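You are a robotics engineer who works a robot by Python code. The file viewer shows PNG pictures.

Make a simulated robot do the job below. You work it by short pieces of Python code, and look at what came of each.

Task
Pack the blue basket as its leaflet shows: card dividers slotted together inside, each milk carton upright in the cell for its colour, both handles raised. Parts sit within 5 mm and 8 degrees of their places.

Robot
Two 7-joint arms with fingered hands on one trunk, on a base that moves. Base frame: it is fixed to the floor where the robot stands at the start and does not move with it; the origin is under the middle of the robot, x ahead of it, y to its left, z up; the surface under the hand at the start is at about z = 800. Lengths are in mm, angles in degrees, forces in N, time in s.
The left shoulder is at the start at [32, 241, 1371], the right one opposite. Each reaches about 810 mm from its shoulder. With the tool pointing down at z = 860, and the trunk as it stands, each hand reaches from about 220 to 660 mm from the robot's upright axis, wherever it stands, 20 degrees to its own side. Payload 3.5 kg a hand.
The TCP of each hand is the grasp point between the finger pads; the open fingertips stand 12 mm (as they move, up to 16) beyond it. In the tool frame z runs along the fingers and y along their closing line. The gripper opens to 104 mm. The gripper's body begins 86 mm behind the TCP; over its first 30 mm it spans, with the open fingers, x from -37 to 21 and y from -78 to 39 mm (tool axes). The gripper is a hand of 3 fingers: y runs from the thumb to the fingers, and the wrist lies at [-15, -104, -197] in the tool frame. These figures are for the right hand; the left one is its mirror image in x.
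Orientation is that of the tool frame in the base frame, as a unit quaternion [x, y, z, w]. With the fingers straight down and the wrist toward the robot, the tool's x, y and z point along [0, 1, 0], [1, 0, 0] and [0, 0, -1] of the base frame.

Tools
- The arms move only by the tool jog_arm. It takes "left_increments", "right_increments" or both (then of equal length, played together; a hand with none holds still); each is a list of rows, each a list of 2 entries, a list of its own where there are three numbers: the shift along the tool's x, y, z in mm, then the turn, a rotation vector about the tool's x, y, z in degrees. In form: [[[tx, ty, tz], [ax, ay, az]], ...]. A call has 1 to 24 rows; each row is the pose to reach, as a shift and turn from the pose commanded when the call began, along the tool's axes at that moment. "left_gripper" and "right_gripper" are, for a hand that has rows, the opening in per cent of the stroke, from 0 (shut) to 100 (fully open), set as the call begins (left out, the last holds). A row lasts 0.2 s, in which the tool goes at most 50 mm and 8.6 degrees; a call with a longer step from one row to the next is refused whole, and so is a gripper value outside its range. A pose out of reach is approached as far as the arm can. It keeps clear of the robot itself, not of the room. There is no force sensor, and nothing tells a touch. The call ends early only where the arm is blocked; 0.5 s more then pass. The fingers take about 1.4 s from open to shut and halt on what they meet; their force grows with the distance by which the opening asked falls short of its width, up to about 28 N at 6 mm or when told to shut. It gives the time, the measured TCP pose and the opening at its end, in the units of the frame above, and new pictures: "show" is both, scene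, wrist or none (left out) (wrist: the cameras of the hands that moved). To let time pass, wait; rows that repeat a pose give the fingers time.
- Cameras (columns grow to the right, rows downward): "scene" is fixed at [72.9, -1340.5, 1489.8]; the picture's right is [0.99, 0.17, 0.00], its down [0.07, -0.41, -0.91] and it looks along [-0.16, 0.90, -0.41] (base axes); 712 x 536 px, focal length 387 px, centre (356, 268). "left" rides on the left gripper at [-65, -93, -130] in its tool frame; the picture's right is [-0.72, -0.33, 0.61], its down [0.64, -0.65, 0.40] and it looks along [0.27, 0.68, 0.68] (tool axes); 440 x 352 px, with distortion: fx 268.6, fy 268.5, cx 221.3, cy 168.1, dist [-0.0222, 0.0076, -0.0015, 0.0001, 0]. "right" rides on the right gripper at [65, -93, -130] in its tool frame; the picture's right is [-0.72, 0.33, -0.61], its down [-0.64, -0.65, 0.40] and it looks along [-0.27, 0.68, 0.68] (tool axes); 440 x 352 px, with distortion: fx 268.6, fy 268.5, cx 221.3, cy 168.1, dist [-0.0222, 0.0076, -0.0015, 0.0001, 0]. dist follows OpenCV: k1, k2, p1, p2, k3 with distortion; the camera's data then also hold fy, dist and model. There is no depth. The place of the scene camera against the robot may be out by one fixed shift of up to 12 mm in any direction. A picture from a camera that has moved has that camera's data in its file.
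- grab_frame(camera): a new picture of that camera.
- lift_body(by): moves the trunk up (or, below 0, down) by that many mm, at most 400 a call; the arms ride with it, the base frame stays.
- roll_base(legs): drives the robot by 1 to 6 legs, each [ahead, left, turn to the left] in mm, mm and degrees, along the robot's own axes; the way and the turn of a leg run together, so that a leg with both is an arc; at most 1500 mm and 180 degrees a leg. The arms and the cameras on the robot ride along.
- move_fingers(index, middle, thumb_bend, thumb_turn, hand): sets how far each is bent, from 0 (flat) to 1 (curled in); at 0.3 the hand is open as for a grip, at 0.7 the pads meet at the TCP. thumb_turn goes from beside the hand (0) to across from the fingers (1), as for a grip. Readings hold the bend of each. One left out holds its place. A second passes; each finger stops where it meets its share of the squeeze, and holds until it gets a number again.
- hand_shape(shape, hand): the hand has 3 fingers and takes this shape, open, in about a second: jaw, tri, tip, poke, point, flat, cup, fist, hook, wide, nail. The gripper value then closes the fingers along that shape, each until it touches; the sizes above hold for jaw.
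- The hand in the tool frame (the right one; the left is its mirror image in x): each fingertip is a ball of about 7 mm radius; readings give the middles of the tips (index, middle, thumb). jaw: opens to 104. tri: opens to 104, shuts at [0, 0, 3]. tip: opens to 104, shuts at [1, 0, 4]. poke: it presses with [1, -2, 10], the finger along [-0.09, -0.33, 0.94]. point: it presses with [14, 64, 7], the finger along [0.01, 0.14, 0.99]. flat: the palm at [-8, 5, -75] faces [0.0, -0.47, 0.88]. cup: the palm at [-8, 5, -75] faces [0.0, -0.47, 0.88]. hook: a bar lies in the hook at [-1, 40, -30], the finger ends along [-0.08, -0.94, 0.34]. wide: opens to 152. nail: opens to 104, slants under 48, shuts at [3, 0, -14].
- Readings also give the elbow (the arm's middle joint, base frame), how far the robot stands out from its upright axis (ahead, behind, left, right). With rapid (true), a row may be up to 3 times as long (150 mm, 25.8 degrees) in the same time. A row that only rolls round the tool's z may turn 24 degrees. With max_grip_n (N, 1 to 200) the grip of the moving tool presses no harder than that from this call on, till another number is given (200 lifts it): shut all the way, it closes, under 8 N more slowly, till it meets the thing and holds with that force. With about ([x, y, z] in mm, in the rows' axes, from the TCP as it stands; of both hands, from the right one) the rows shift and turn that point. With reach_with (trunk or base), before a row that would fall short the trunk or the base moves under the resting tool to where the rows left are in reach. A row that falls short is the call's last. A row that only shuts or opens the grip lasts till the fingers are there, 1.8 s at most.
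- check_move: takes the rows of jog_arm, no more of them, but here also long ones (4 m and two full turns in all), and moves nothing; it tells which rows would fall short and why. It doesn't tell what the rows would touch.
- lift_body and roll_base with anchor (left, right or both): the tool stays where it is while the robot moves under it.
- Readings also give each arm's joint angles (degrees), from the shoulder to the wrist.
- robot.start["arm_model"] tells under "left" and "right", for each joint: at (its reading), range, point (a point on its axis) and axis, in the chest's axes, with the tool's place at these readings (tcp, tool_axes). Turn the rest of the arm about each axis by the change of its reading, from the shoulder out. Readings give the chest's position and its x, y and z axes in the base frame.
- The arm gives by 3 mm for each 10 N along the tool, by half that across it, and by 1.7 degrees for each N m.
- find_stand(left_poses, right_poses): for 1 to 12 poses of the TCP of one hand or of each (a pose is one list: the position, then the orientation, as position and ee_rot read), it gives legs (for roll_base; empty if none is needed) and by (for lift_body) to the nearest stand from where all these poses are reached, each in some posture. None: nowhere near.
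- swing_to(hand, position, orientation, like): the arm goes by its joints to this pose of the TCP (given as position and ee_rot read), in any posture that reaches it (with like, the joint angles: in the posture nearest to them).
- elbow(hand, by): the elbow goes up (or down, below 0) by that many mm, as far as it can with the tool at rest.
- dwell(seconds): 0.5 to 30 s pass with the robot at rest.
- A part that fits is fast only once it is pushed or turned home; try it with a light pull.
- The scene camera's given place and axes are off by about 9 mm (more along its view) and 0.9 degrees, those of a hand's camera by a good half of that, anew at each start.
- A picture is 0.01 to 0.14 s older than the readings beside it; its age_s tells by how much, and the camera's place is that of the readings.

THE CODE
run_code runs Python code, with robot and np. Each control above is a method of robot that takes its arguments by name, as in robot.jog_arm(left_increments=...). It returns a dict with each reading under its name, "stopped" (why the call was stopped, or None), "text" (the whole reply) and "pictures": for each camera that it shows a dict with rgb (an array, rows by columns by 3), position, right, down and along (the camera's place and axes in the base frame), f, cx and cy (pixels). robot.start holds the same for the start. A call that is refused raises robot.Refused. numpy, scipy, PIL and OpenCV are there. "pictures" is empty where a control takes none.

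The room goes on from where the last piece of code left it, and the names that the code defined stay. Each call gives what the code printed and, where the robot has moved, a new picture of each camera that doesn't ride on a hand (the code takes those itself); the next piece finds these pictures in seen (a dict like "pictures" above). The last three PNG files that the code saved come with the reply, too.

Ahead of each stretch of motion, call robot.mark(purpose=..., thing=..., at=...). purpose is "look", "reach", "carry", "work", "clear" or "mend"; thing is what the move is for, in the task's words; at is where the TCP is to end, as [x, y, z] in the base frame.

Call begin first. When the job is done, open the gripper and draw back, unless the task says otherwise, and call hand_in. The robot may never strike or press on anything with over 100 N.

Request:
begin()

```text
The code runs in /workdir/runs/start0.
clock: 0.0
left_position: [344.6, 304.3, 1082.4]
left_ee_rot: [0.707, 0.707, -0.001, 0.0]
left_finger_gap: 103.6
left_shape: jaw
left_bend: [0.3, 0.3, 0.3, 0.97]
left_fingertips: [[-6.5, 58.5, 2.9], [11.2, 58.9, 4.4], [-0.5, -59.2, 1.4]]
left_joint angles: [-5.6, 36.2, 6.9, 142.8, 30.3, -93.9, 24.4]
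left_elbow: [29.8, 422.3, 1126.6]
right_position: [472.7, -19.3, 1151.3]
right_ee_rot: [0.707, 0.707, 0.0, 0.001]
right_finger_gap: 103.8
right_shape: jaw
right_bend: [0.3, 0.3, 0.3, 0.97]
right_fingertips: [[6.3, 58.1, 3.0], [-11.0, 58.4, 4.2], [-0.5, -58.4, 2.2]]
right_joint angles: [70.4, 15.9, -70.4, 106.1, -144.6, 100.6, -105.7]
right_elbow: [311.6, -298.7, 1271.9]
trunk travel left (down, up): [-466.0, 288.0]
robot x, y, heading: [-0.3, 0.2, -0.3]
stands out: [548.0, 240.0, 495.0, 358.0]
chest position: [10.8, 0.1, 1372.0]
chest axes: [[0.9994, 0.0, -0.0332], [0.0, 1.0, 0.0], [0.0332, 0.0, 0.9994]]
at 0 s; pictures: scene
```

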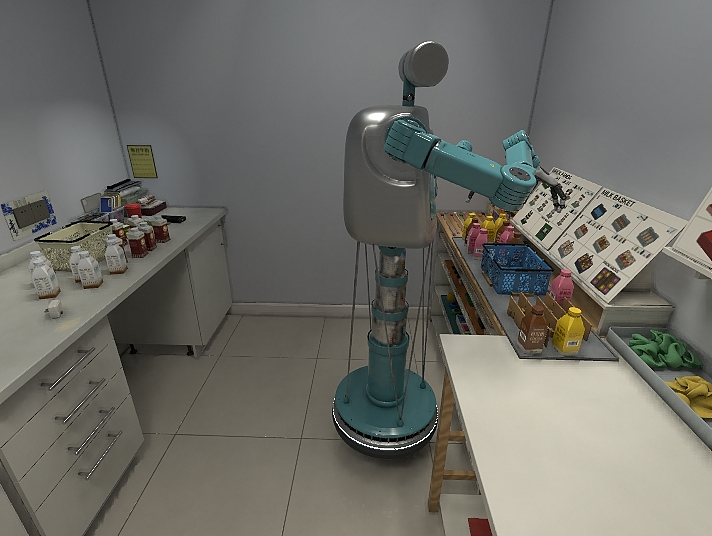

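```python
from PIL import Image
import cv2, json
def save(p,name,scale=1,crop=None):
    im=Image.fromarray(p['rgb'] if isinstance(p,dict) else p)
    if crop: im=im.crop(crop)
    if scale!=1: im=im.resize((int(im.width*scale),int(im.height*scale)),Image.LANCZOS)
    im.save(name)
S=robot.grab_frame(camera='scene'); L=robot.grab_frame(camera='left'); R=robot.grab_frame(camera='right')
print(S.keys()); 
for r,k in ((S,'scene'),(L,'left'),(R,'right')):
    p=r['pictures'][k]; print({a:b for a,b in p.items() if a!='rgb'})
save(S['pictures']['scene'],'s.png',4,(430,140,712,400))
save(L['pictures']['left'],'l.png',2.5)
save(R['pictures']['right'],'r.png',2.5)
print(robot.start['arm_model'])
```

```text
dict_keys(['stopped', 'text', 'taken', 'pictures'])
{'position': array([   72.9, -1340.5,  1489.8]), 'right': array([0.9851, 0.1718, 0.    ]), 'down': array([ 0.0708, -0.4064, -0.911 ]), 'along': array([-0.1565,  0.8974, -0.4125]), 'f': 386.9, 'cx': 356.0, 'cy': 268.0, 'age_s': 0.034}
{'position': array([ 250.5,  238.5, 1214.3]), 'right': array([-0.326 , -0.7191, -0.6137]), 'down': array([-0.6528,  0.6408, -0.4041]), 'along': array([ 0.6838,  0.2689, -0.6783]), 'f': 268.6, 'cx': 221.3, 'cy': 168.1, 'fy': 268.5, 'dist': array([-0.0222,  0.0076, -0.0015,  0.0001,  0.    ]), 'model': 'radial', 'age_s': 0.043}
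{'position': array([ 379.7,   46.6, 1281. ]), 'right': array([ 0.325 , -0.7197,  0.6137]), 'down': array([-0.6532, -0.64  , -0.4046]), 'along': array([ 0.6839, -0.2694, -0.6781]), 'f': 268.6, 'cx': 221.3, 'cy': 168.1, 'fy': 268.5, 'dist': array([-0.0222,  0.0076, -0.0015,  0.0001,  0.    ]), 'model': 'radial', 'age_s': 0.034}
{'left': {'at': [-5.6, 36.23, 6.94, 142.77, 30.29, -93.9, 24.37], 'range': [[-66.0, 170.0], [-23.0, 147.0], [-147.0, 147.0], [2.0, 144.0], [-164.0, 164.0], [-115.0, 115.0], [-172.0, 172.0]], 'point': [[20.0, 173.5, 0.0], [20.0, 240.5, 0.0], [12.9, 294.0, -72.6], [24.9, 421.6, -242.9], [105.4, 397.4, -201.8], [231.3, 319.5, -83.8], [265.8, 319.5, -126.6]], 'axis': [[0.0, -1.0, 0.0], [0.9952, 0.0, -0.0975], [0.0787, -0.591, 0.8028], [0.0631, -0.8007, -0.5957], [-0.6645, 0.4116, -0.6237], [-0.3211, -0.9109, -0.2591], [-0.6279, 0.0, 0.7783]], 'slides': [False, False, False, False, False, False, False], 'tcp': [342.2, 304.4, -277.5], 'tool_axes': [[0.0, 1.0, 0.0], [0.9995, 0.0, 0.0331], [0.0331, 0.0, -0.9995]]}, 'right': {'at': [70.35, 15.88, -70.35, 106.06, -144.56, 100.63, -105.68], 'range': [[-66.0, 170.0], [-23.0, 147.0], [-147.0, 147.0], [2.0, 144.0], [-164.0, 164.0], [-115.0, 115.0], [-172.0, 172.0]], 'point': [[20.0, -173.5, 0.0], [20.0, -240.5, 0.0], [102.0, -265.3, -29.3], [303.4, -297.0, -90.9], [339.4, -213.1, -70.4], [356.6, -33.9, -11.6], [391.2, -33.9, -54.4]], 'axis': [[0.0, -1.0, 0.0], [-0.3362, 0.0, -0.9418], [0.9059, -0.2735, -0.3234], [0.23, -0.3234, 0.9179], [0.0911, 0.9462, 0.3105], [-0.7492, 0.2706, -0.6045], [0.6279, -0.0001, -0.7783]], 'slides': [False, False, False, False, False, False, False], 'tcp': [467.6, -18.8, -205.3], 'tool_axes': [[0.0002, 1.0, 0.0001], [0.9995, -0.0002, 0.0331], [0.0331, 0.0001, -0.9995]]}}
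at 0 s; pictures: s.png, l.png, r.png
```

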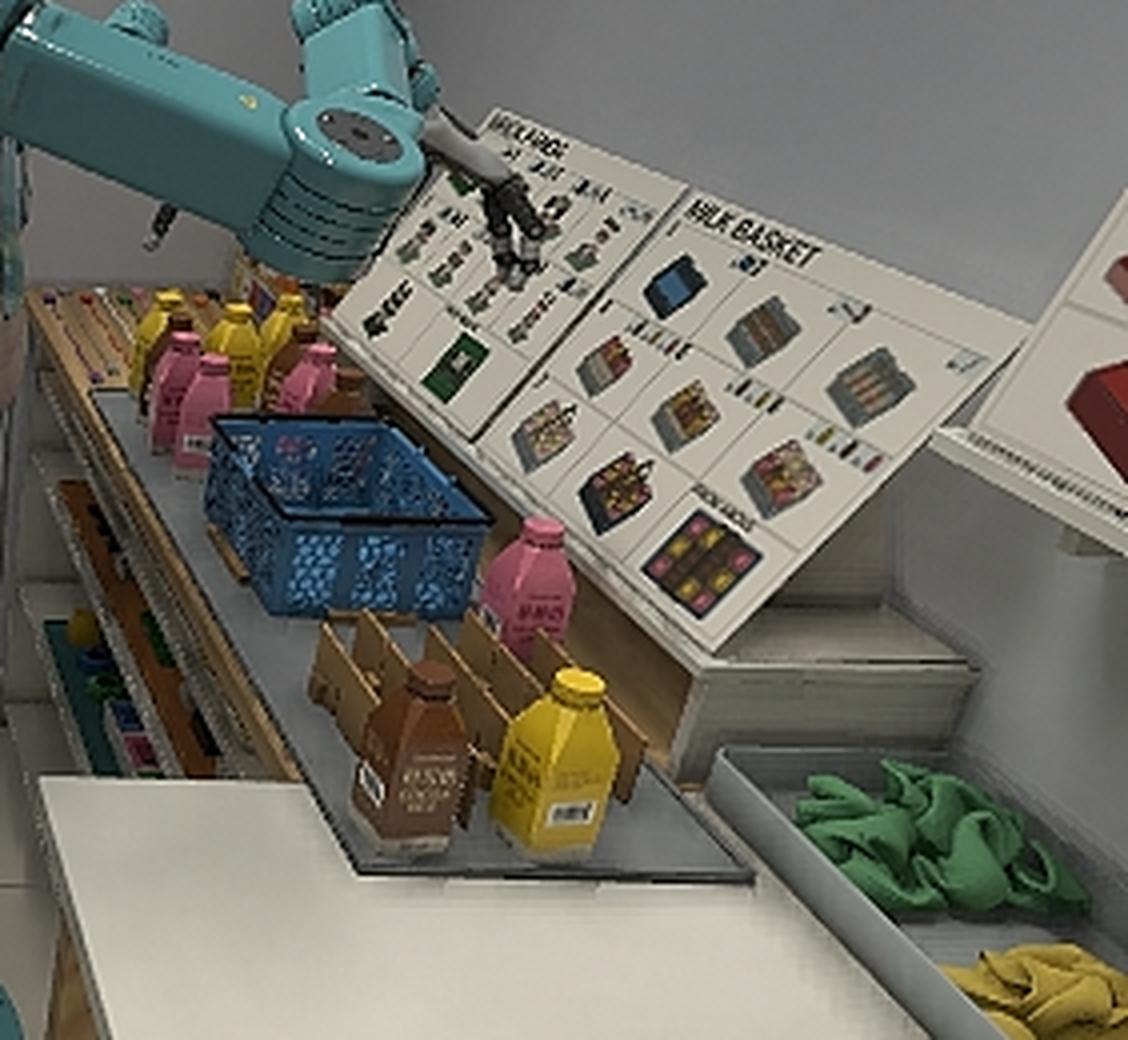

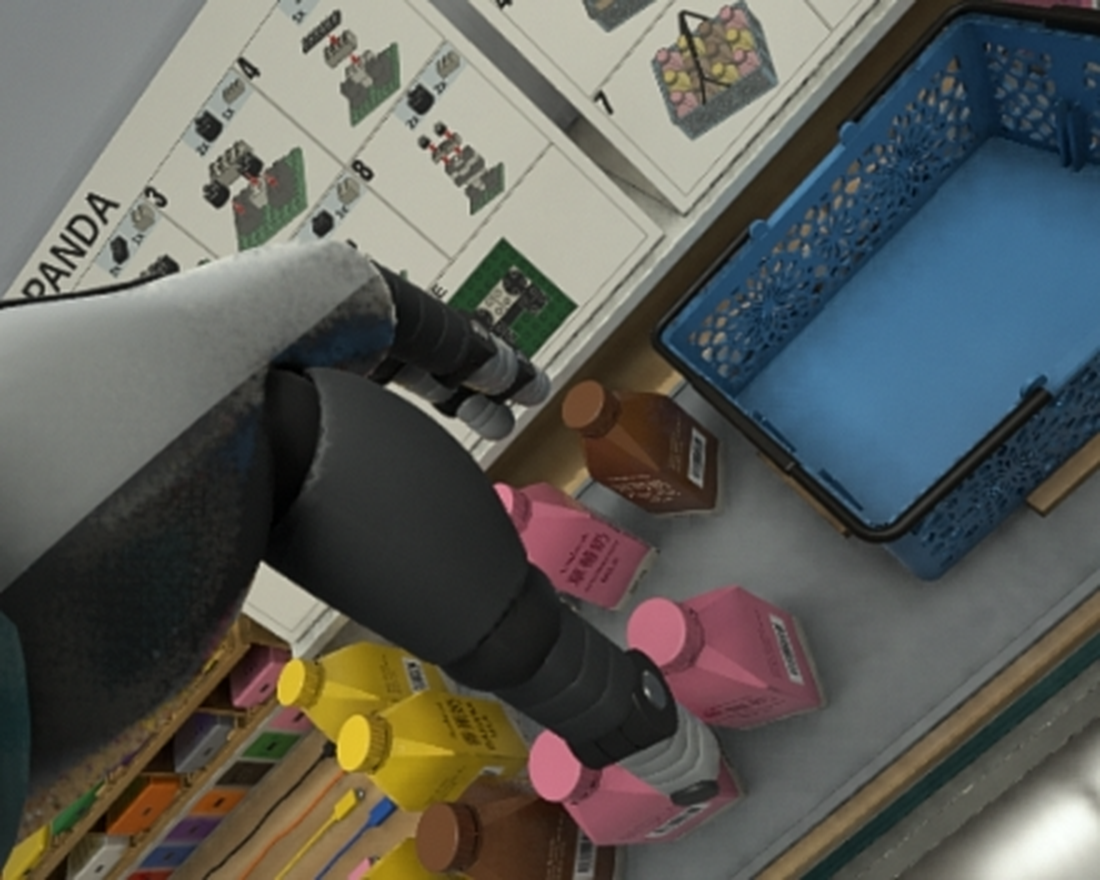

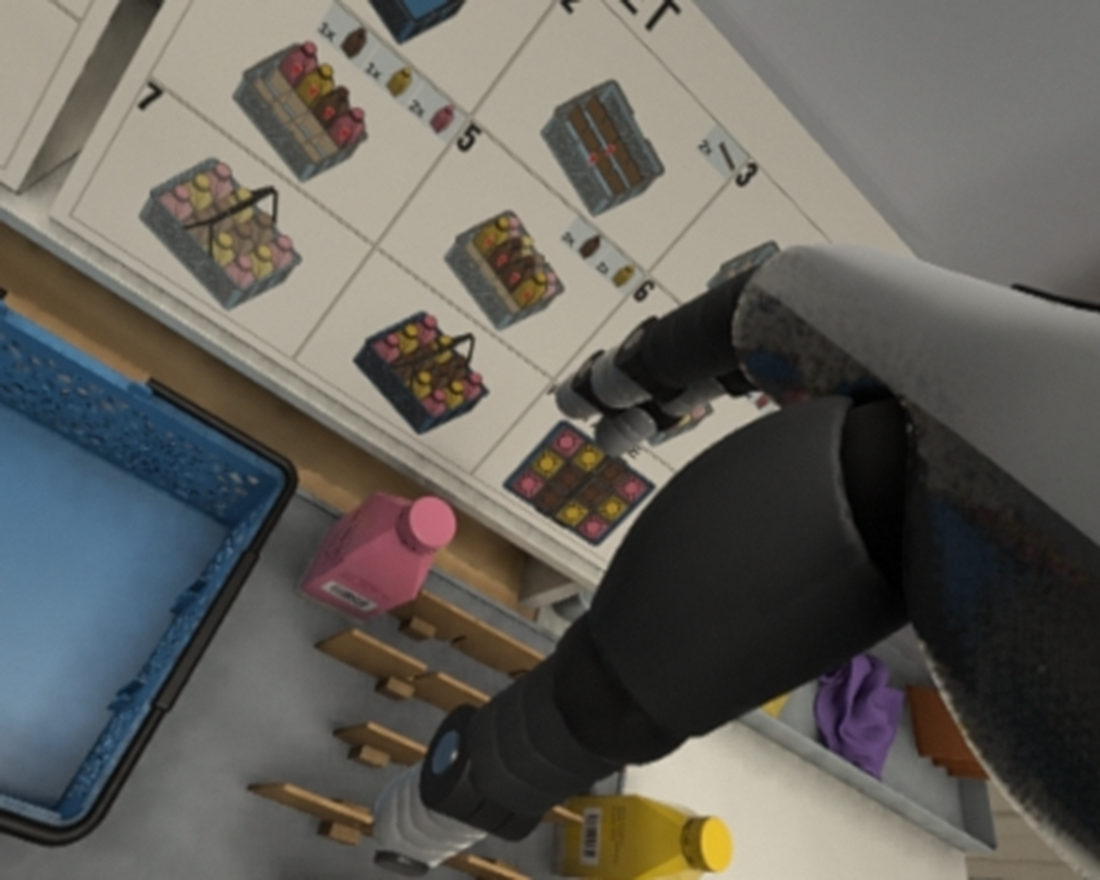

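```python
from scipy.spatial.transform import Rotation as Rot
def camR(p): return np.array([p['right'],p['down'],p['along']],float)
def proj(p,X):
    X=np.atleast_2d(np.array(X,float)); c=(X-p['position'])@camR(p).T
    x=c[:,0]/c[:,2]; y=c[:,1]/c[:,2]
    if 'dist' in p:
        k1,k2,p1,p2,k3=p['dist']; r2=x*x+y*y; d=1+k1*r2+k2*r2*r2+k3*r2**3
        x,y=x*d+2*p1*x*y+p2*(r2+2*x*x), y*d+p1*(r2+2*y*y)+2*p2*x*y
    u=np.stack([p['f']*x+p['cx'],p.get('fy',p['f'])*y+p['cy']],1)
    u[c[:,2]<=0]=-1e4
    return u
def ray(p,u,v):
    K=np.array([[p['f'],0,p['cx']],[0,p.get('fy',p['f']),p['cy']],[0,0,1.]])
    n=cv2.undistortPoints(np.array([[[u,v]]],float),K,np.array(p.get('dist',np.zeros(5)),float))[0,0]
    d=camR(p).T@np.array([n[0],n[1],1]); return d/np.linalg.norm(d)
def onz(p,u,v,z):
    d=ray(p,u,v); o=np.array(p['position']); return o+d*(z-o[2])/d[2]
def tri(*obs):
    A=np.zeros((3,3));b=np.zeros(3)
    for p,u,v in obs:
        d=ray(p,u,v);M=np.eye(3)-np.outer(d,d);A+=M;b+=M@p['position']
    X=np.linalg.solve(A,b)
    return X,[np.round(proj(p,X)[0]-[u,v],1) for p,u,v in obs]
def ortho(p,z,xr,yr,s=2,grid=50):
    # top view: up=+x, left=+y
    xs=np.arange(xr[1],xr[0],-1/s); ys=np.arange(yr[1],yr[0],-1/s)
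    Y,X=np.meshgrid(ys,xs); P=np.stack([X.ravel(),Y.ravel(),np.full(X.size,z)],1)
    u=proj(p,P).astype(np.float32)
    im=cv2.remap(p['rgb'],u[:,0].reshape(X.shape),u[:,1].reshape(X.shape),cv2.INTER_CUBIC)
    im=im.copy()
    if grid:
        for x in range(int(np.ceil(xr[0]/grid)*grid),int(xr[1]),grid):
            r=int((xr[1]-x)*s); cv2.line(im,(0,r),(12,r),(255,0,0),1); cv2.putText(im,str(x),(14,r+4),0,0.4,(255,255,0),1)
            for y in range(int(np.ceil(yr[0]/grid)*grid),int(yr[1]),grid):
                c=int((yr[1]-y)*s); cv2.drawMarker(im,(c,r),(255,255,255),cv2.MARKER_CROSS,5,1)
        for y in range(int(np.ceil(yr[0]/grid)*grid),int(yr[1]),grid):
            c=int((yr[1]-y)*s); cv2.line(im,(c,0),(c,12),(255,0,0),1); cv2.putText(im,str(y),(c-12,24),0,0.4,(255,255,0),1)
    return im
def virt(p,look,up=(0,0,1),f=600,size=(1000,800)):
    a=np.array(look,float)-p['position']; a/=np.linalg.norm(a)
    r=np.cross(a,up); r/=np.linalg.norm(r); d=np.cross(a,r)
    U,V=np.meshgrid(np.arange(size[0]),np.arange(size[1]))
    P=p['position']+100*(a+np.outer((U.ravel()-size[0]/2)/f,r)+np.outer((V.ravel()-size[1]/2)/f,d))
    u=proj(p,P).astype(np.float32)
    im=cv2.remap(p['rgb'],u[:,0].reshape(U.shape),u[:,1].reshape(U.shape),cv2.INTER_CUBIC)
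    return dict(rgb=im,position=p['position'],right=r,down=d,along=a,f=f,cx=size[0]/2,cy=size[1]/2)
s0=S['pictures']['scene'];l0=L['pictures']['left'];r0=R['pictures']['right']
def avg(cam,n=6):
    ps=[robot.grab_frame(camera=cam)['pictures'][cam] for _ in range(n)]
    p=dict(ps[-1]); p['rgb']=np.mean([q['rgb'] for q in ps],0).round().astype(np.uint8); return p
s0=avg('scene');l0=avg('left');r0=avg('right')
v=virt(r0,onz(r0,185,95,950),up=(1,0,0.5),f=1300,size=(1300,1100)); save(v,'r.png')
save(ortho(l0,800,(200,700),(-100,600),1.8),'l.png')
save(ortho(r0,800,(200,700),(-550,150),1.8),'r2.png')
```

```text
at 0 s; pictures: r.png, l.png, r2.png
```

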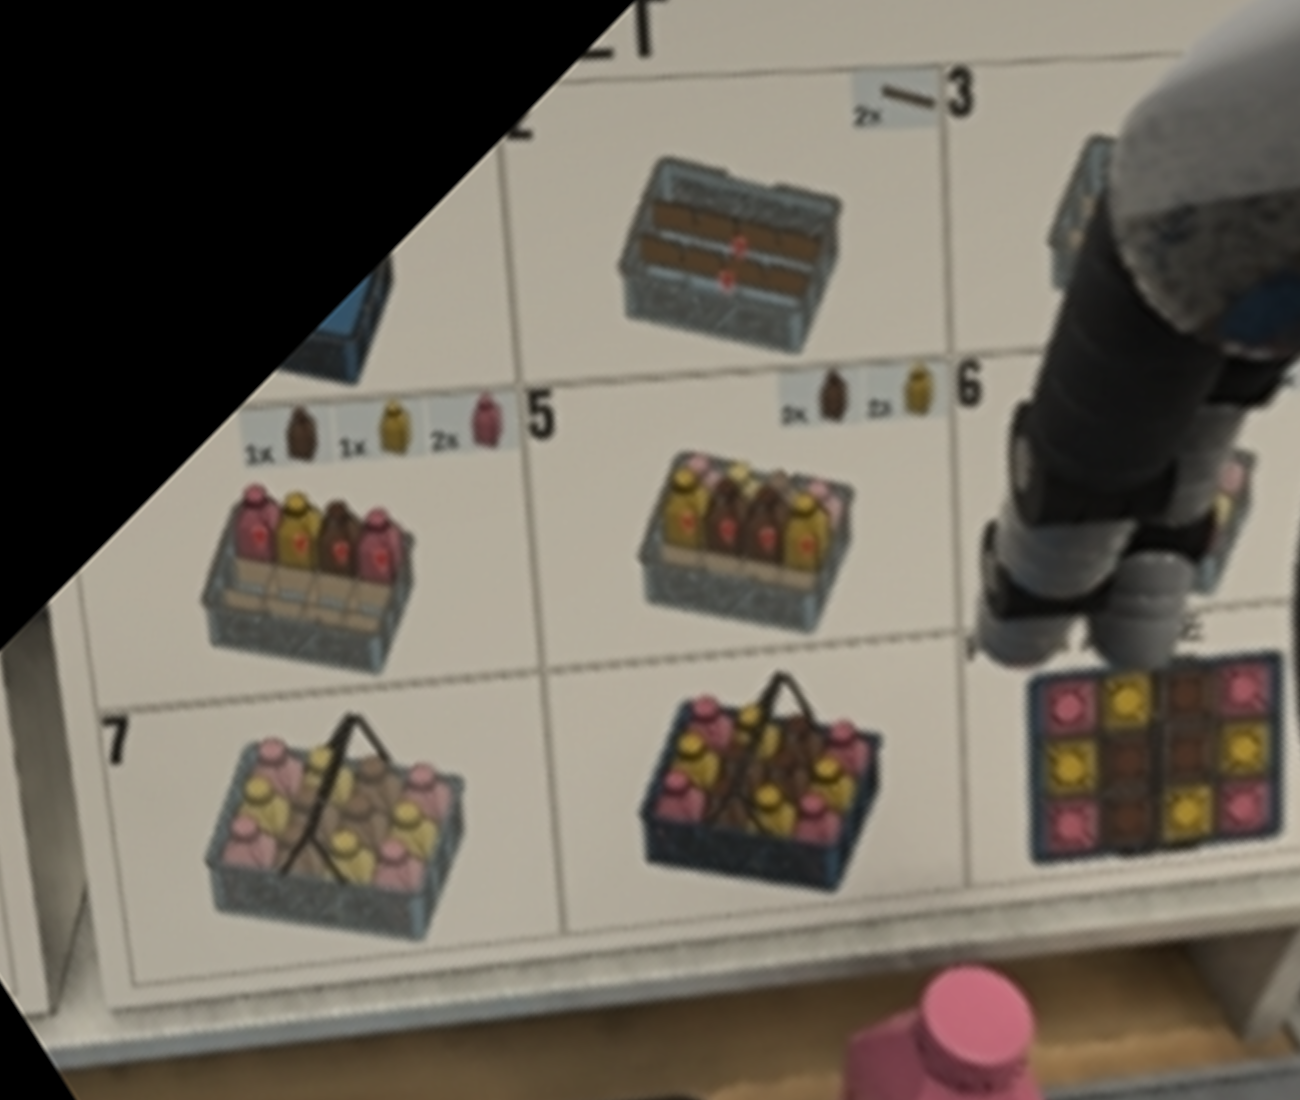

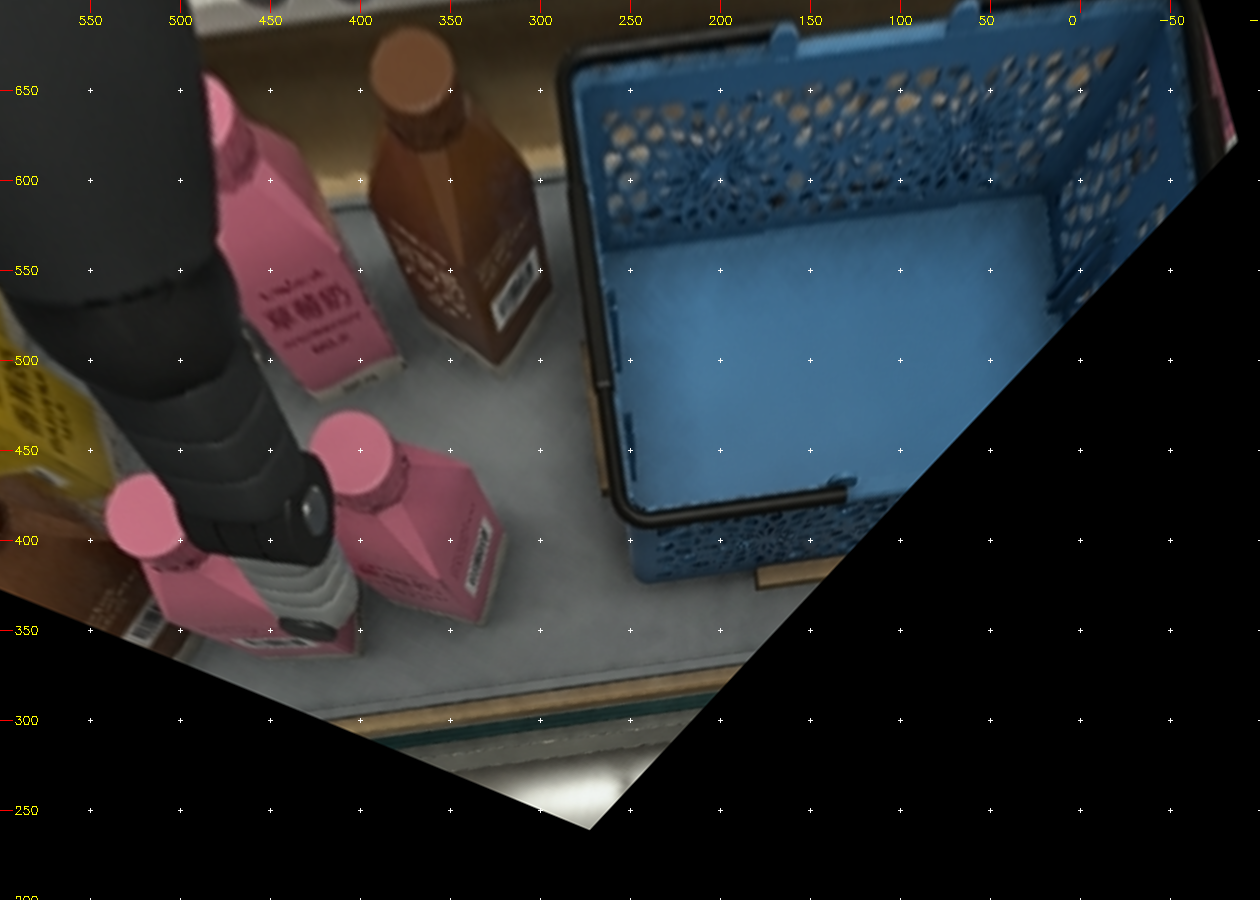

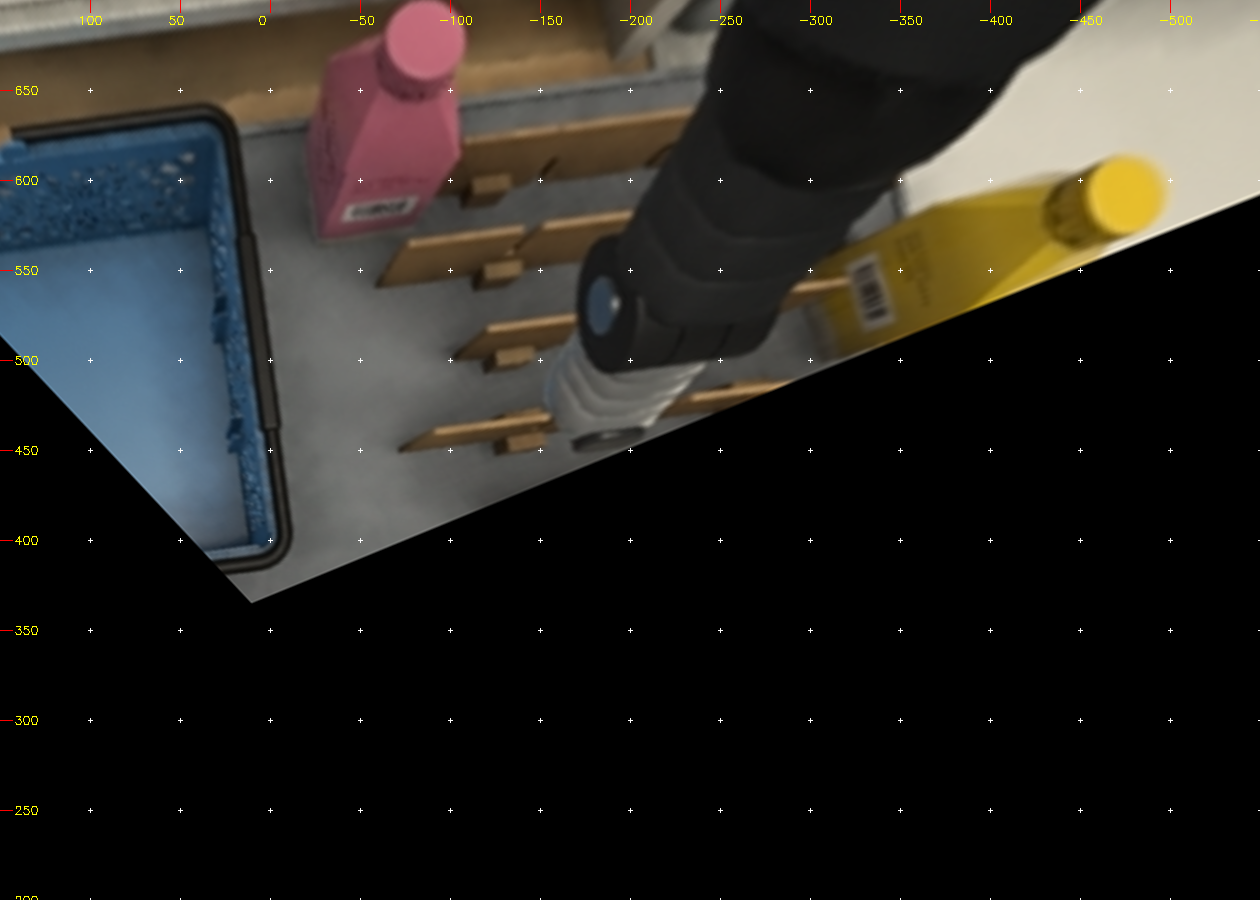

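```python
def zoom(p,box,s,name=None,pts=None,step=10,gamma=1.0):
    x0,y0,x1,y1=box
    M=np.array([[s,0,-x0*s],[0,s,-y0*s]],float)   # output px (i) <-> source x0+i/s
    im=cv2.warpAffine(p['rgb'],M,(int((x1-x0)*s),int((y1-y0)*s)),flags=cv2.INTER_CUBIC)
    if gamma!=1: im=(255*(im/255.)**gamma).astype(np.uint8)
    for x in range(int(np.ceil(x0/step)*step),int(x1),step):
        c=int((x-x0)*s); cv2.line(im,(c,0),(c,8),(255,255,0),1); cv2.putText(im,str(x),(c-12,20),0,0.38,(255,255,0),1)
    for y in range(int(np.ceil(y0/step)*step),int(y1),step):
        r=int((y-y0)*s); cv2.line(im,(0,r),(8,r),(255,255,0),1); cv2.putText(im,str(y),(10,r+4),0,0.38,(255,255,0),1)
    if pts is not None:
        for poly in pts:
            u=(proj(p,poly)-[x0,y0])*s
            if len(u)==1: cv2.drawMarker(im,tuple(int(a) for a in u[0].round()),(0,255,0),cv2.MARKER_CROSS,9,1)
            else: cv2.polylines(im,[(u*16).round().astype(np.int32)],False,(0,255,0),1,cv2.LINE_AA,4)
    if name: Image.fromarray(im).save(name)
    return im
zoom(s0,(450,200,630,370),7,'s.png',gamma=0.8)
zoom(l0,(240,0,440,250),5,'l.png',gamma=0.7)
zoom(r0,(0,100,300,352),4.5,'r.png',gamma=0.7);
```

```text
at 0 s; pictures: s.png, l.png, r.png
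```

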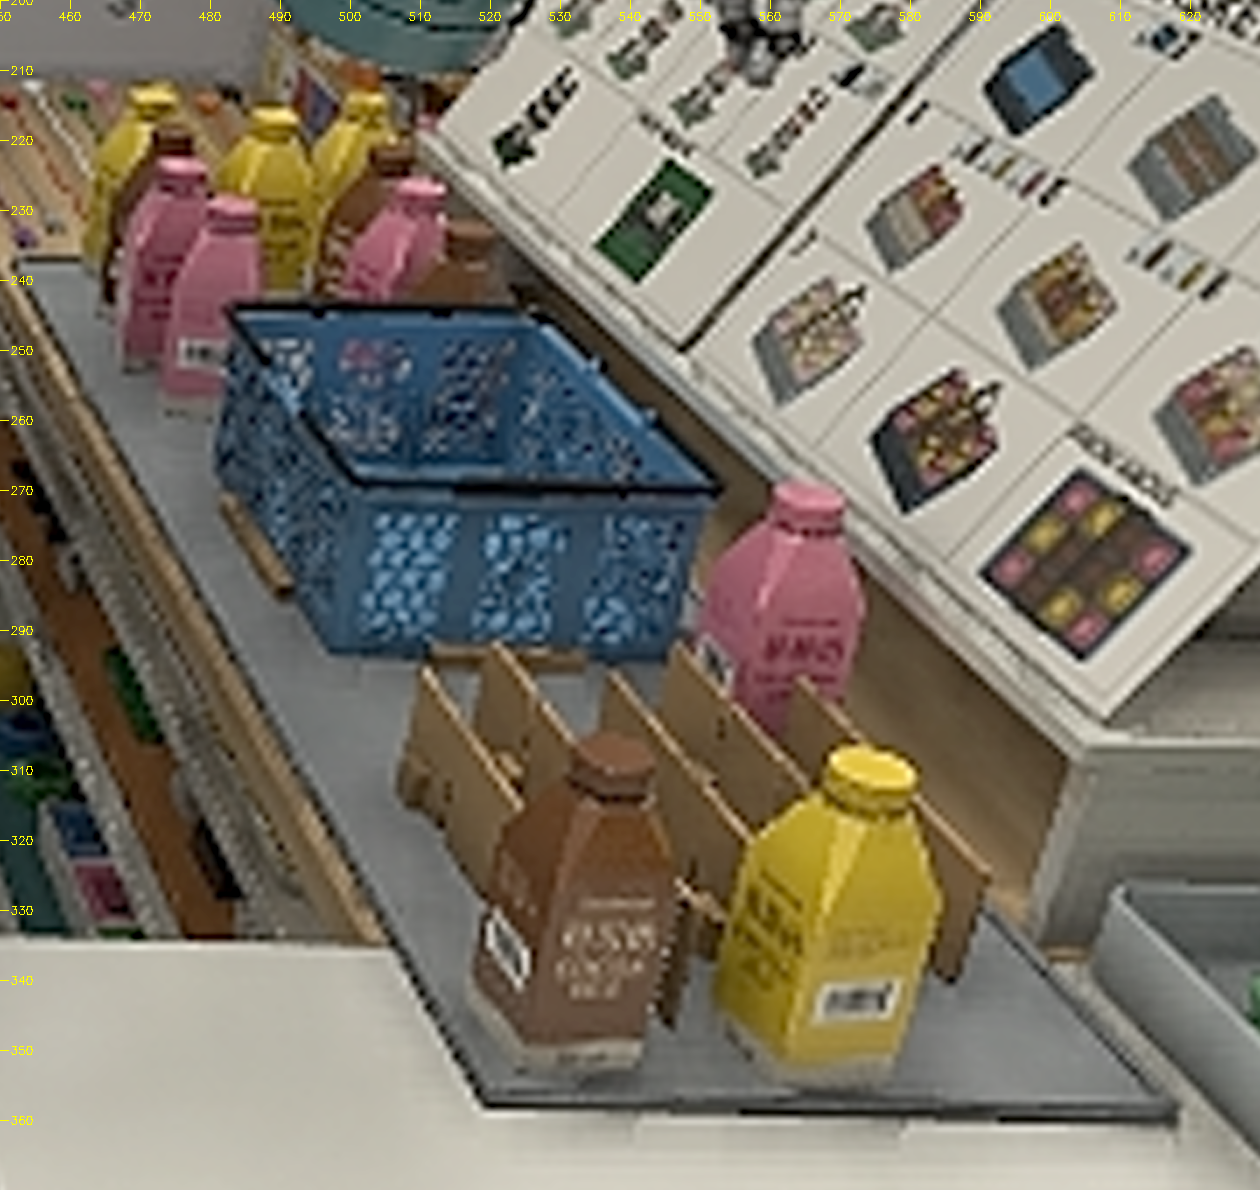

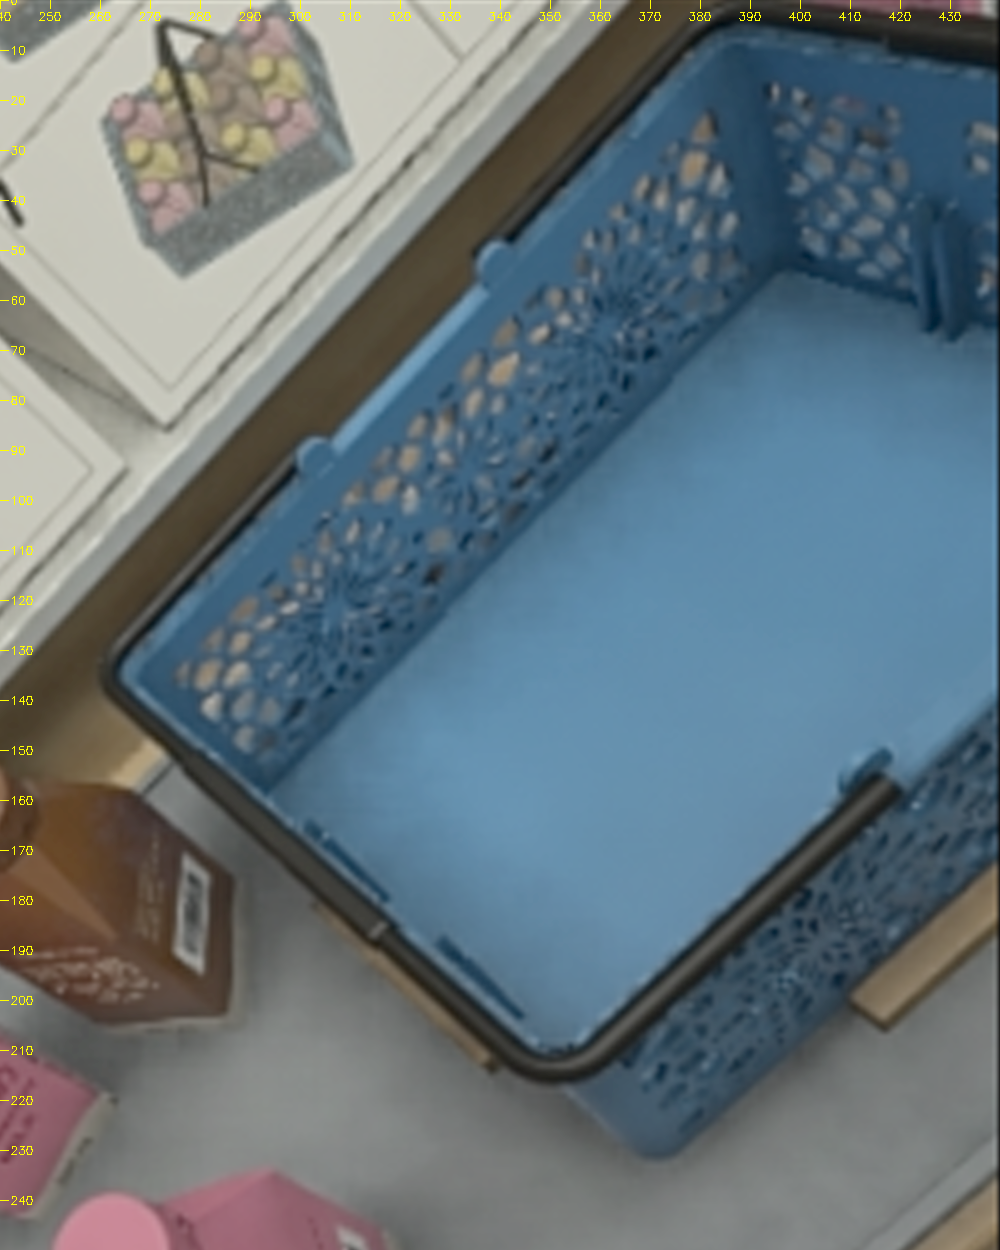

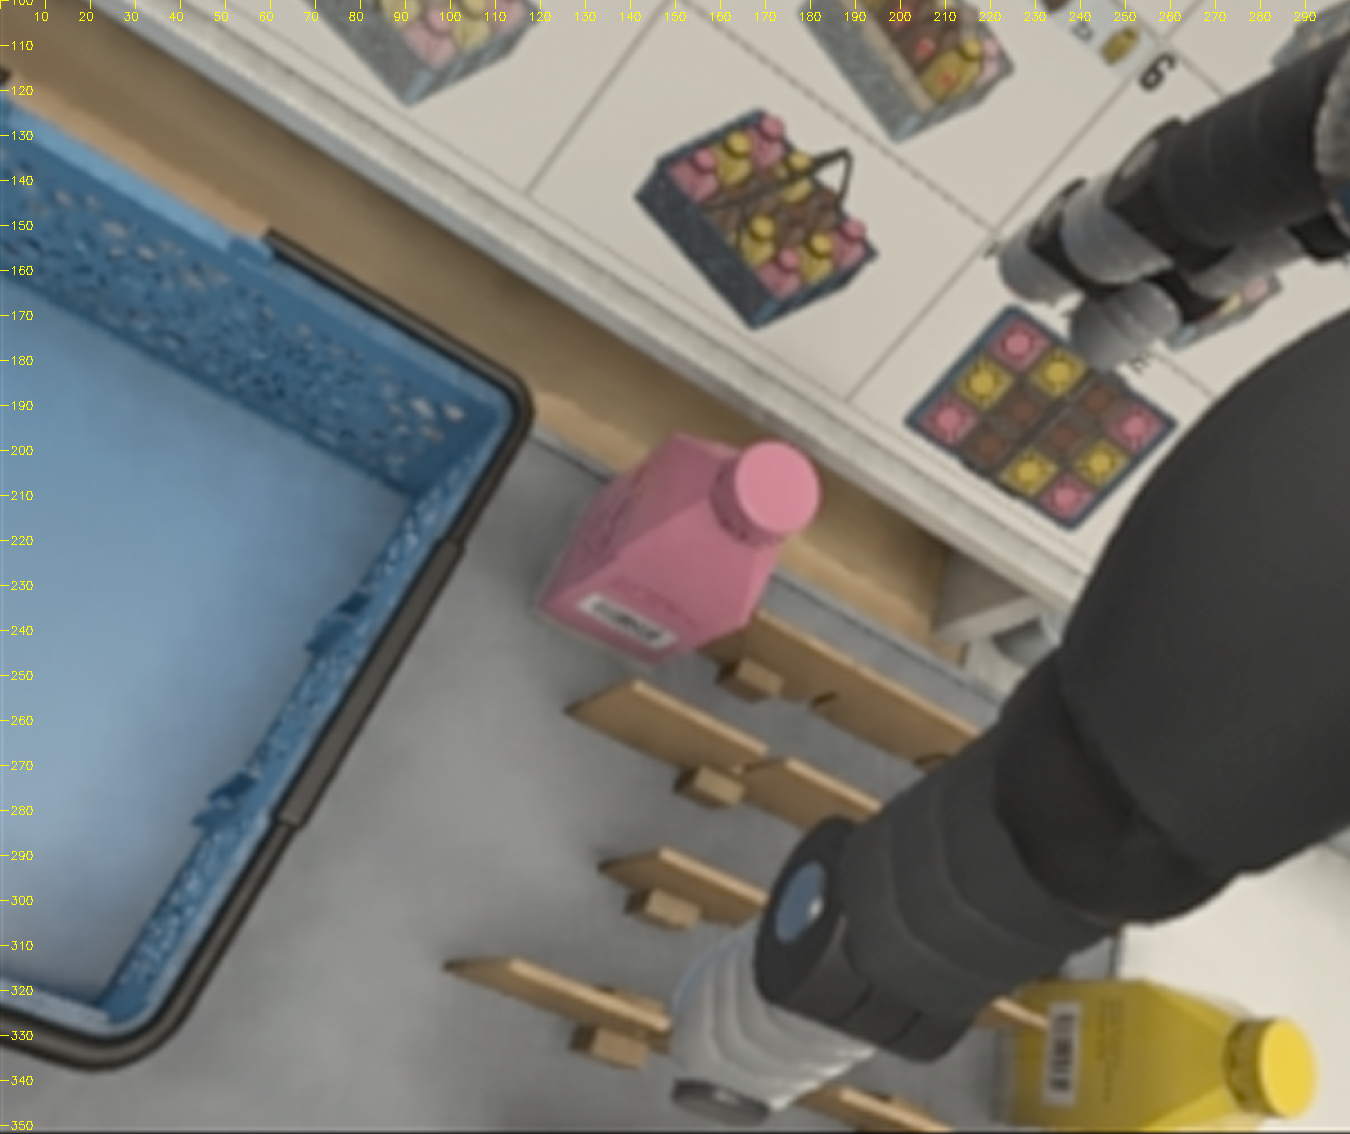

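```python
np.set_printoptions(precision=1,suppress=True,linewidth=150)
Ls=lambda x,y:(l0,240+x/5,y/5); Rs=lambda x,y:(r0,x/4.5,100+y/4.5); Ss=lambda x,y:(s0,450+x/7,200+y/7)
l25=lambda x,y:(l0,x/2.5-0.3,y/2.5-0.3)
for n,o in dict(p7=(Ls(352,165),Rs(410,103)),floorBR=(Ls(780,272),Rs(412,495)),hingeBR=(Ls(495,255),Rs(250,245),Ss(648,415)),
  hingeBR2=(Ls(495,255),Rs(250,245)),
  hingeBL=(Ls(315,453),Ss(597,362)),
  pink=(Rs(775,487),Ss(808,493)),yel=(Rs(1290,1068),Ss(872,765)),
  grip=(Ls(888,42),Rs(453,546)),
  hcornerBR=(Ls(722,14),Rs(520,400),Ss(715,488)),
  hcornerFR=(Rs(120,1052),Ss(360,483)),
  hcornerFL=(Ls(548,1065),Ss(232,310)),
  hcornerBL=(Ls(110,672),Ss(520,308)),
  pinkL1=(l25(659,632),Ss(232,203)),pinkL2=(l25(555,765),Ss(183,163)),brownL=(l25(585,405),Ss(468,228)),
  yelL1=(l25(357,742),Ss(274,115)),yelL2=(l25(294,682),Ss(365,98)),brownL2=(l25(438,837),Ss(172,135)),
  long1top=(Rs(637,682),Ss(682,645)),long2top=(Rs(513,961),Ss(498,645)),short2top=(Rs(663,851),Ss(615,675)),
  long2bot=(Rs(445,966),Ss(474,720))).items():
    print(n,*tri(*o))
```

```text
p7 [620.2 118.1 937.1] [array([-0.1, -0. ]), array([-0. ,  0.1])]
floorBR [562.6  38.5 833.8] [array([0.8, 0. ]), array([ 0. , -0.7])]
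hingeBR [551.  117.6 921.7] [array([3.5, 5.3]), array([-2.7,  4.2]), array([ 3.6, -2.1])]
hingeBR2 [553.3 117.7 931.1] [array([0.2, 0. ]), array([-0. , -0.2])]
hingeBL [536.3 186.4 922.9] [array([5.3, 5.3]), array([ 2.3, -1.7])]
pink [576.4 -43.3 945.3] [array([-4.6,  4.8]), array([ 2.9, -1.1])]
yel [ 519.9 -315.   943.8] [array([-3.1,  4.5]), array([ 3.2, -0.9])]
grip [523.6  23.2 920.3] [array([ 2.8, -0.3]), array([ 0. , -2.2])]
hcornerBR [564.7  33.2 917.6] [array([4.3, 5.4]), array([-3.1,  3.8]), array([ 4.1, -2.3])]
hcornerFR [381.4   9.9 906.5] [array([-7.5,  7.2]), array([2.2, 0.2])]
hcornerFL [352.2 247.6 917. ] [array([10.8, 13. ]), array([ 3.9, -1.1])]
hcornerBL [514.9 268.1 926.7] [array([7.6, 7.5]), array([ 3.1, -2.4])]
pinkL1 [356.8 339.2 954.7] [array([ 8.7, 12.5]), array([ 3.4, -1.2])]
pinkL2 [334.9 409.4 956.1] [array([ 7.3, 14. ]), array([ 3.4, -0.9])]
brownL [487.2 316.7 956.3] [array([6.3, 6.3]), array([ 2.4, -1.8])]
yelL1 [402.1 515.3 963.6] [array([6.4, 8.9]), array([ 2.8, -1.6])]
yelL2 [464.1 557.6 967.1] [array([5.7, 5.5]), array([ 2. , -1.7])]
brownL2 [337.7 485.9 952.4] [array([ 6.5, 14.7]), array([ 3.6, -1. ])]
long1top [531.1 -58.7 864.3] [array([-4.5,  4.8]), array([ 3. , -0.6])]
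long2top [442.  -72.  861.1] [array([-5.1,  5.9]), array([ 2.8, -0.1])]
short2top [490.6 -97.  863.3] [array([-4.4,  5.1]), array([ 2.9, -0.4])]
long2bot [439.2 -66.2 814.8] [array([-4.8,  5.3]), array([2.6, 0. ])]
at 0 s; pictures: none, as the robot has not moved
```

```python
from scipy.optimize import least_squares
PICS={}
def reg(name,p,cam,st=None):
    p=dict(p); p['cam']=cam; p['name']=name; p['st']=st; PICS[name]=p; return p
ST=dict(robot.start)
s0=reg('s0',s0,'scene'); l0=reg('l0',l0,'left',ST); r0=reg('r0',r0,'right',ST)
CAL={'scene':np.zeros(6),'left':np.zeros(6),'right':np.zeros(6)}
def cor(p,cal=None):
    c=(cal or CAL)[p['cam']]; R0=camR(p); U,_,Vt=np.linalg.svd(R0); R0=U@Vt
    q=dict(p); q['position']=np.array(p['position'])+R0.T@c[:3]
    Rn=Rot.from_rotvec(np.radians(c[3:])).as_matrix()@R0
    q['right'],q['down'],q['along']=Rn; return q
def pose(st,h): return np.array(st[h+'_position'],float),Rot.from_quat(st[h+'_ee_rot'])
def tips(st,h):
    P,Rr=pose(st,h); return P+Rr.apply(np.array(st[h+'_fingertips'],float))
def ball(p,X,r=7,n=40):
    a=X-p['position']; a/=np.linalg.norm(a); e=np.cross(a,[0,0,1.]); e/=np.linalg.norm(e); g=np.cross(a,e)
    t=np.linspace(0,2*np.pi,n); return X+r*(np.outer(np.cos(t),e)+np.outer(np.sin(t),g))
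print([k for k in robot.start.keys()]); print(robot.start['right_position'],robot.start['right_ee_rot'])
a=zoom(r0,(200,120,300,200),8,pts=[ball(r0,t) for t in tips(ST,'right')],gamma=.7)
b=zoom(l0,(140,120,240,200),8,pts=[ball(l0,t) for t in tips(ST,'left')],gamma=.7)
c=zoom(r0,(130,272,230,352),8,pts=[ball(r0,t) for t in tips(ST,'right')],gamma=.7)
d=zoom(l0,(210,272,310,352),8,pts=[ball(l0,t) for t in tips(ST,'left')],gamma=.7)
save(np.vstack([np.hstack([b,a]),np.hstack([d,c])]),'t.png')
Ls=lambda x,y:(l0,240+x/5,y/5); Rs=lambda x,y:(r0,x/4.5,100+y/4.5); Ss=lambda x,y:(s0,450+x/7,200+y/7)
l25=lambda x,y:(l0,x/2.5-0.3,y/2.5-0.3)
OBS=dict(p7=(Ls(352,165),Rs(410,103)),floorBR=(Ls(780,272),Rs(412,495)),hingeBR=(Ls(495,255),Rs(250,245),Ss(648,415)),
  hingeBL=(Ls(315,453),Ss(597,362)),
  pink=(Rs(775,487),Ss(808,493)),yel=(Rs(1290,1068),Ss(872,765)),
  hcornerFR=(Rs(120,1052),Ss(360,483)),
  hcornerFL=(Ls(548,1065),Ss(232,310)),
  hcornerBL=(Ls(110,672),Ss(520,308)),
  pinkL1=(l25(659,632),Ss(232,203)),pinkL2=(l25(555,765),Ss(183,163)),brownL=(l25(585,405),Ss(468,228)),
  yelL1=(l25(357,742),Ss(274,115)),yelL2=(l25(294,682),Ss(365,98)),brownL2=(l25(438,837),Ss(172,135)),
  long1top=(Rs(637,682),Ss(682,645)),long2top=(Rs(513,961),Ss(498,645)),short2top=(Rs(663,851),Ss(615,675)),
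  long2bot=(Rs(445,966),Ss(474,720)))
SIG={'scene':np.array([8,8,10,.6,.6,.6]),'left':np.array([3,3,3,.3,.3,.3]),'right':np.array([3,3,3,.3,.3,.3])}
def ba(OBS,extra=None,sig=0.5):
    names=list(OBS); X0=np.array([tri(*[(cor(p),u,v) for p,u,v in OBS[n]])[0] for n in names])
    by={}
    for i,n in enumerate(names):
        for p,u,v in OBS[n]: by.setdefault(p['name'],[]).append((i,u,v))
    by={k:np.array(v) for k,v in by.items()}
    def un(x): return dict(scene=x[:6],left=x[6:12],right=x[12:18]),x[18:].reshape(-1,3)
    def f(x):
        cal,X=un(x); r=[cal[k]/SIG[k] for k in cal]
        for k,v in by.items(): r.append(((proj(cor(PICS[k],cal),X[v[:,0].astype(int)])-v[:,1:])/sig).ravel())
        if extra: r.append(extra(cal,dict(zip(names,X))))
        return np.concatenate(r)
    s=least_squares(f,np.r_[CAL['scene'],CAL['left'],CAL['right'],X0.ravel()],loss='soft_l1',f_scale=2)
    cal,X=un(s.x); return cal,dict(zip(names,X)),s
def ex(cal,X):
    z=np.array([X[k][2] for k in ('pink','yel','pinkL1','pinkL2','brownL','yelL1','yelL2','brownL2')]); return (z-z.mean())/0.7
cal,X,s=ba(OBS,ex); CAL.update(cal)
np.set_printoptions(precision=2); print(cal,s.cost); np.set_printoptions(precision=1)
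for k in X: print(k,X[k],[ (proj(cor(p),X[k])[0]-[u,v]).round(1) for p,u,v in OBS[k]])
```

```text
['stopped', 'text', 'clock', 'left_position', 'left_ee_rot', 'left_finger_gap', 'left_shape', 'left_bend', 'left_fingertips', 'left_joint angles', 'left_elbow', 'right_position', 'right_ee_rot', 'right_finger_gap', 'right_shape', 'right_bend', 'right_fingertips', 'right_joint angles', 'right_elbow', 'trunk travel left (down, up)', 'robot x, y, heading', 'stands out', 'chest position', 'chest axes', 'pictures', 'arm_model']
[472.7, -19.3, 1151.3] [0.707, 0.707, 0.0, 0.001]
{'scene': array([ 4.16, -6.74,  1.98,  0.22, -0.77,  0.1 ]), 'left': array([-0.97,  3.82, -2.82,  0.16,  0.03, -0.05]), 'right': array([ 1.95,  0.41,  5.37, -0.03, -0.27, -0.01])} 12.239737119815025
p7 [633.4 115.9 924. ] [array([-0.1, -0. ]), array([-0. ,  0.1])]
floorBR [574.1  32.9 815.4] [array([0.1, 0. ]), array([-0. , -0.1])]
hingeBR [564.1 115.3 917.4] [array([-0.1, -0. ]), array([0. , 0.1]), array([-0.1,  0. ])]
hingeBL [553.9 187.9 916.9] [array([-0.2, -0.2]), array([-0.5,  0.4])]
pink [589.6 -48.7 948.2] [array([-0.,  0.]), array([ 0.1, -0.1])]
yel [ 530.9 -318.8  948.1] [array([-0. ,  0.1]), array([ 0.1, -0.1])]
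hcornerFR [393.9   5.1 913.3] [array([ 0.1, -0.1]), array([-0.5, -0.1])]
hcornerFL [366.1 250.7 914.4] [array([0.1, 0.1]), array([ 0.6, -0.1])]
hcornerBL [536.5 274.1 921.5] [array([0.3, 0.3]), array([ 1.1, -0.8])]
pinkL1 [372.  347.6 948.3] [array([-0.,  0.]), array([0.1, 0.2])]
pinkL2 [349.8 421.7 948.3] [array([-0., -0.]), array([-0.1,  0.4])]
brownL [507.9 326.1 948.2] [array([-0. , -0.1]), array([-0.2,  0.1])]
yelL1 [425.3 547.2 948.2] [array([-0., -0.]), array([-0.1,  0.2])]
yelL2 [494.  600.2 948.2] [array([-0.1, -0.1]), array([-0.2,  0.3])]
brownL2 [353.1 499.7 948.1] [array([0.1, 0. ]), array([ 0.2, -0.5])]
long1top [544.  -63.8 868.6] [array([-0.,  0.]), array([ 0.1, -0. ])]
long2top [454.8 -76.2 866.7] [array([-0.,  0.]), array([ 0., -0.])]
short2top [ 503.1 -101.4  868.1] [array([-0.,  0.]), array([ 0., -0.])]
long2bot [452.  -70.6 820.8] [array([ 0., -0.]), array([-0.2,  0. ])]
at 0 s; pictures: t.png
```

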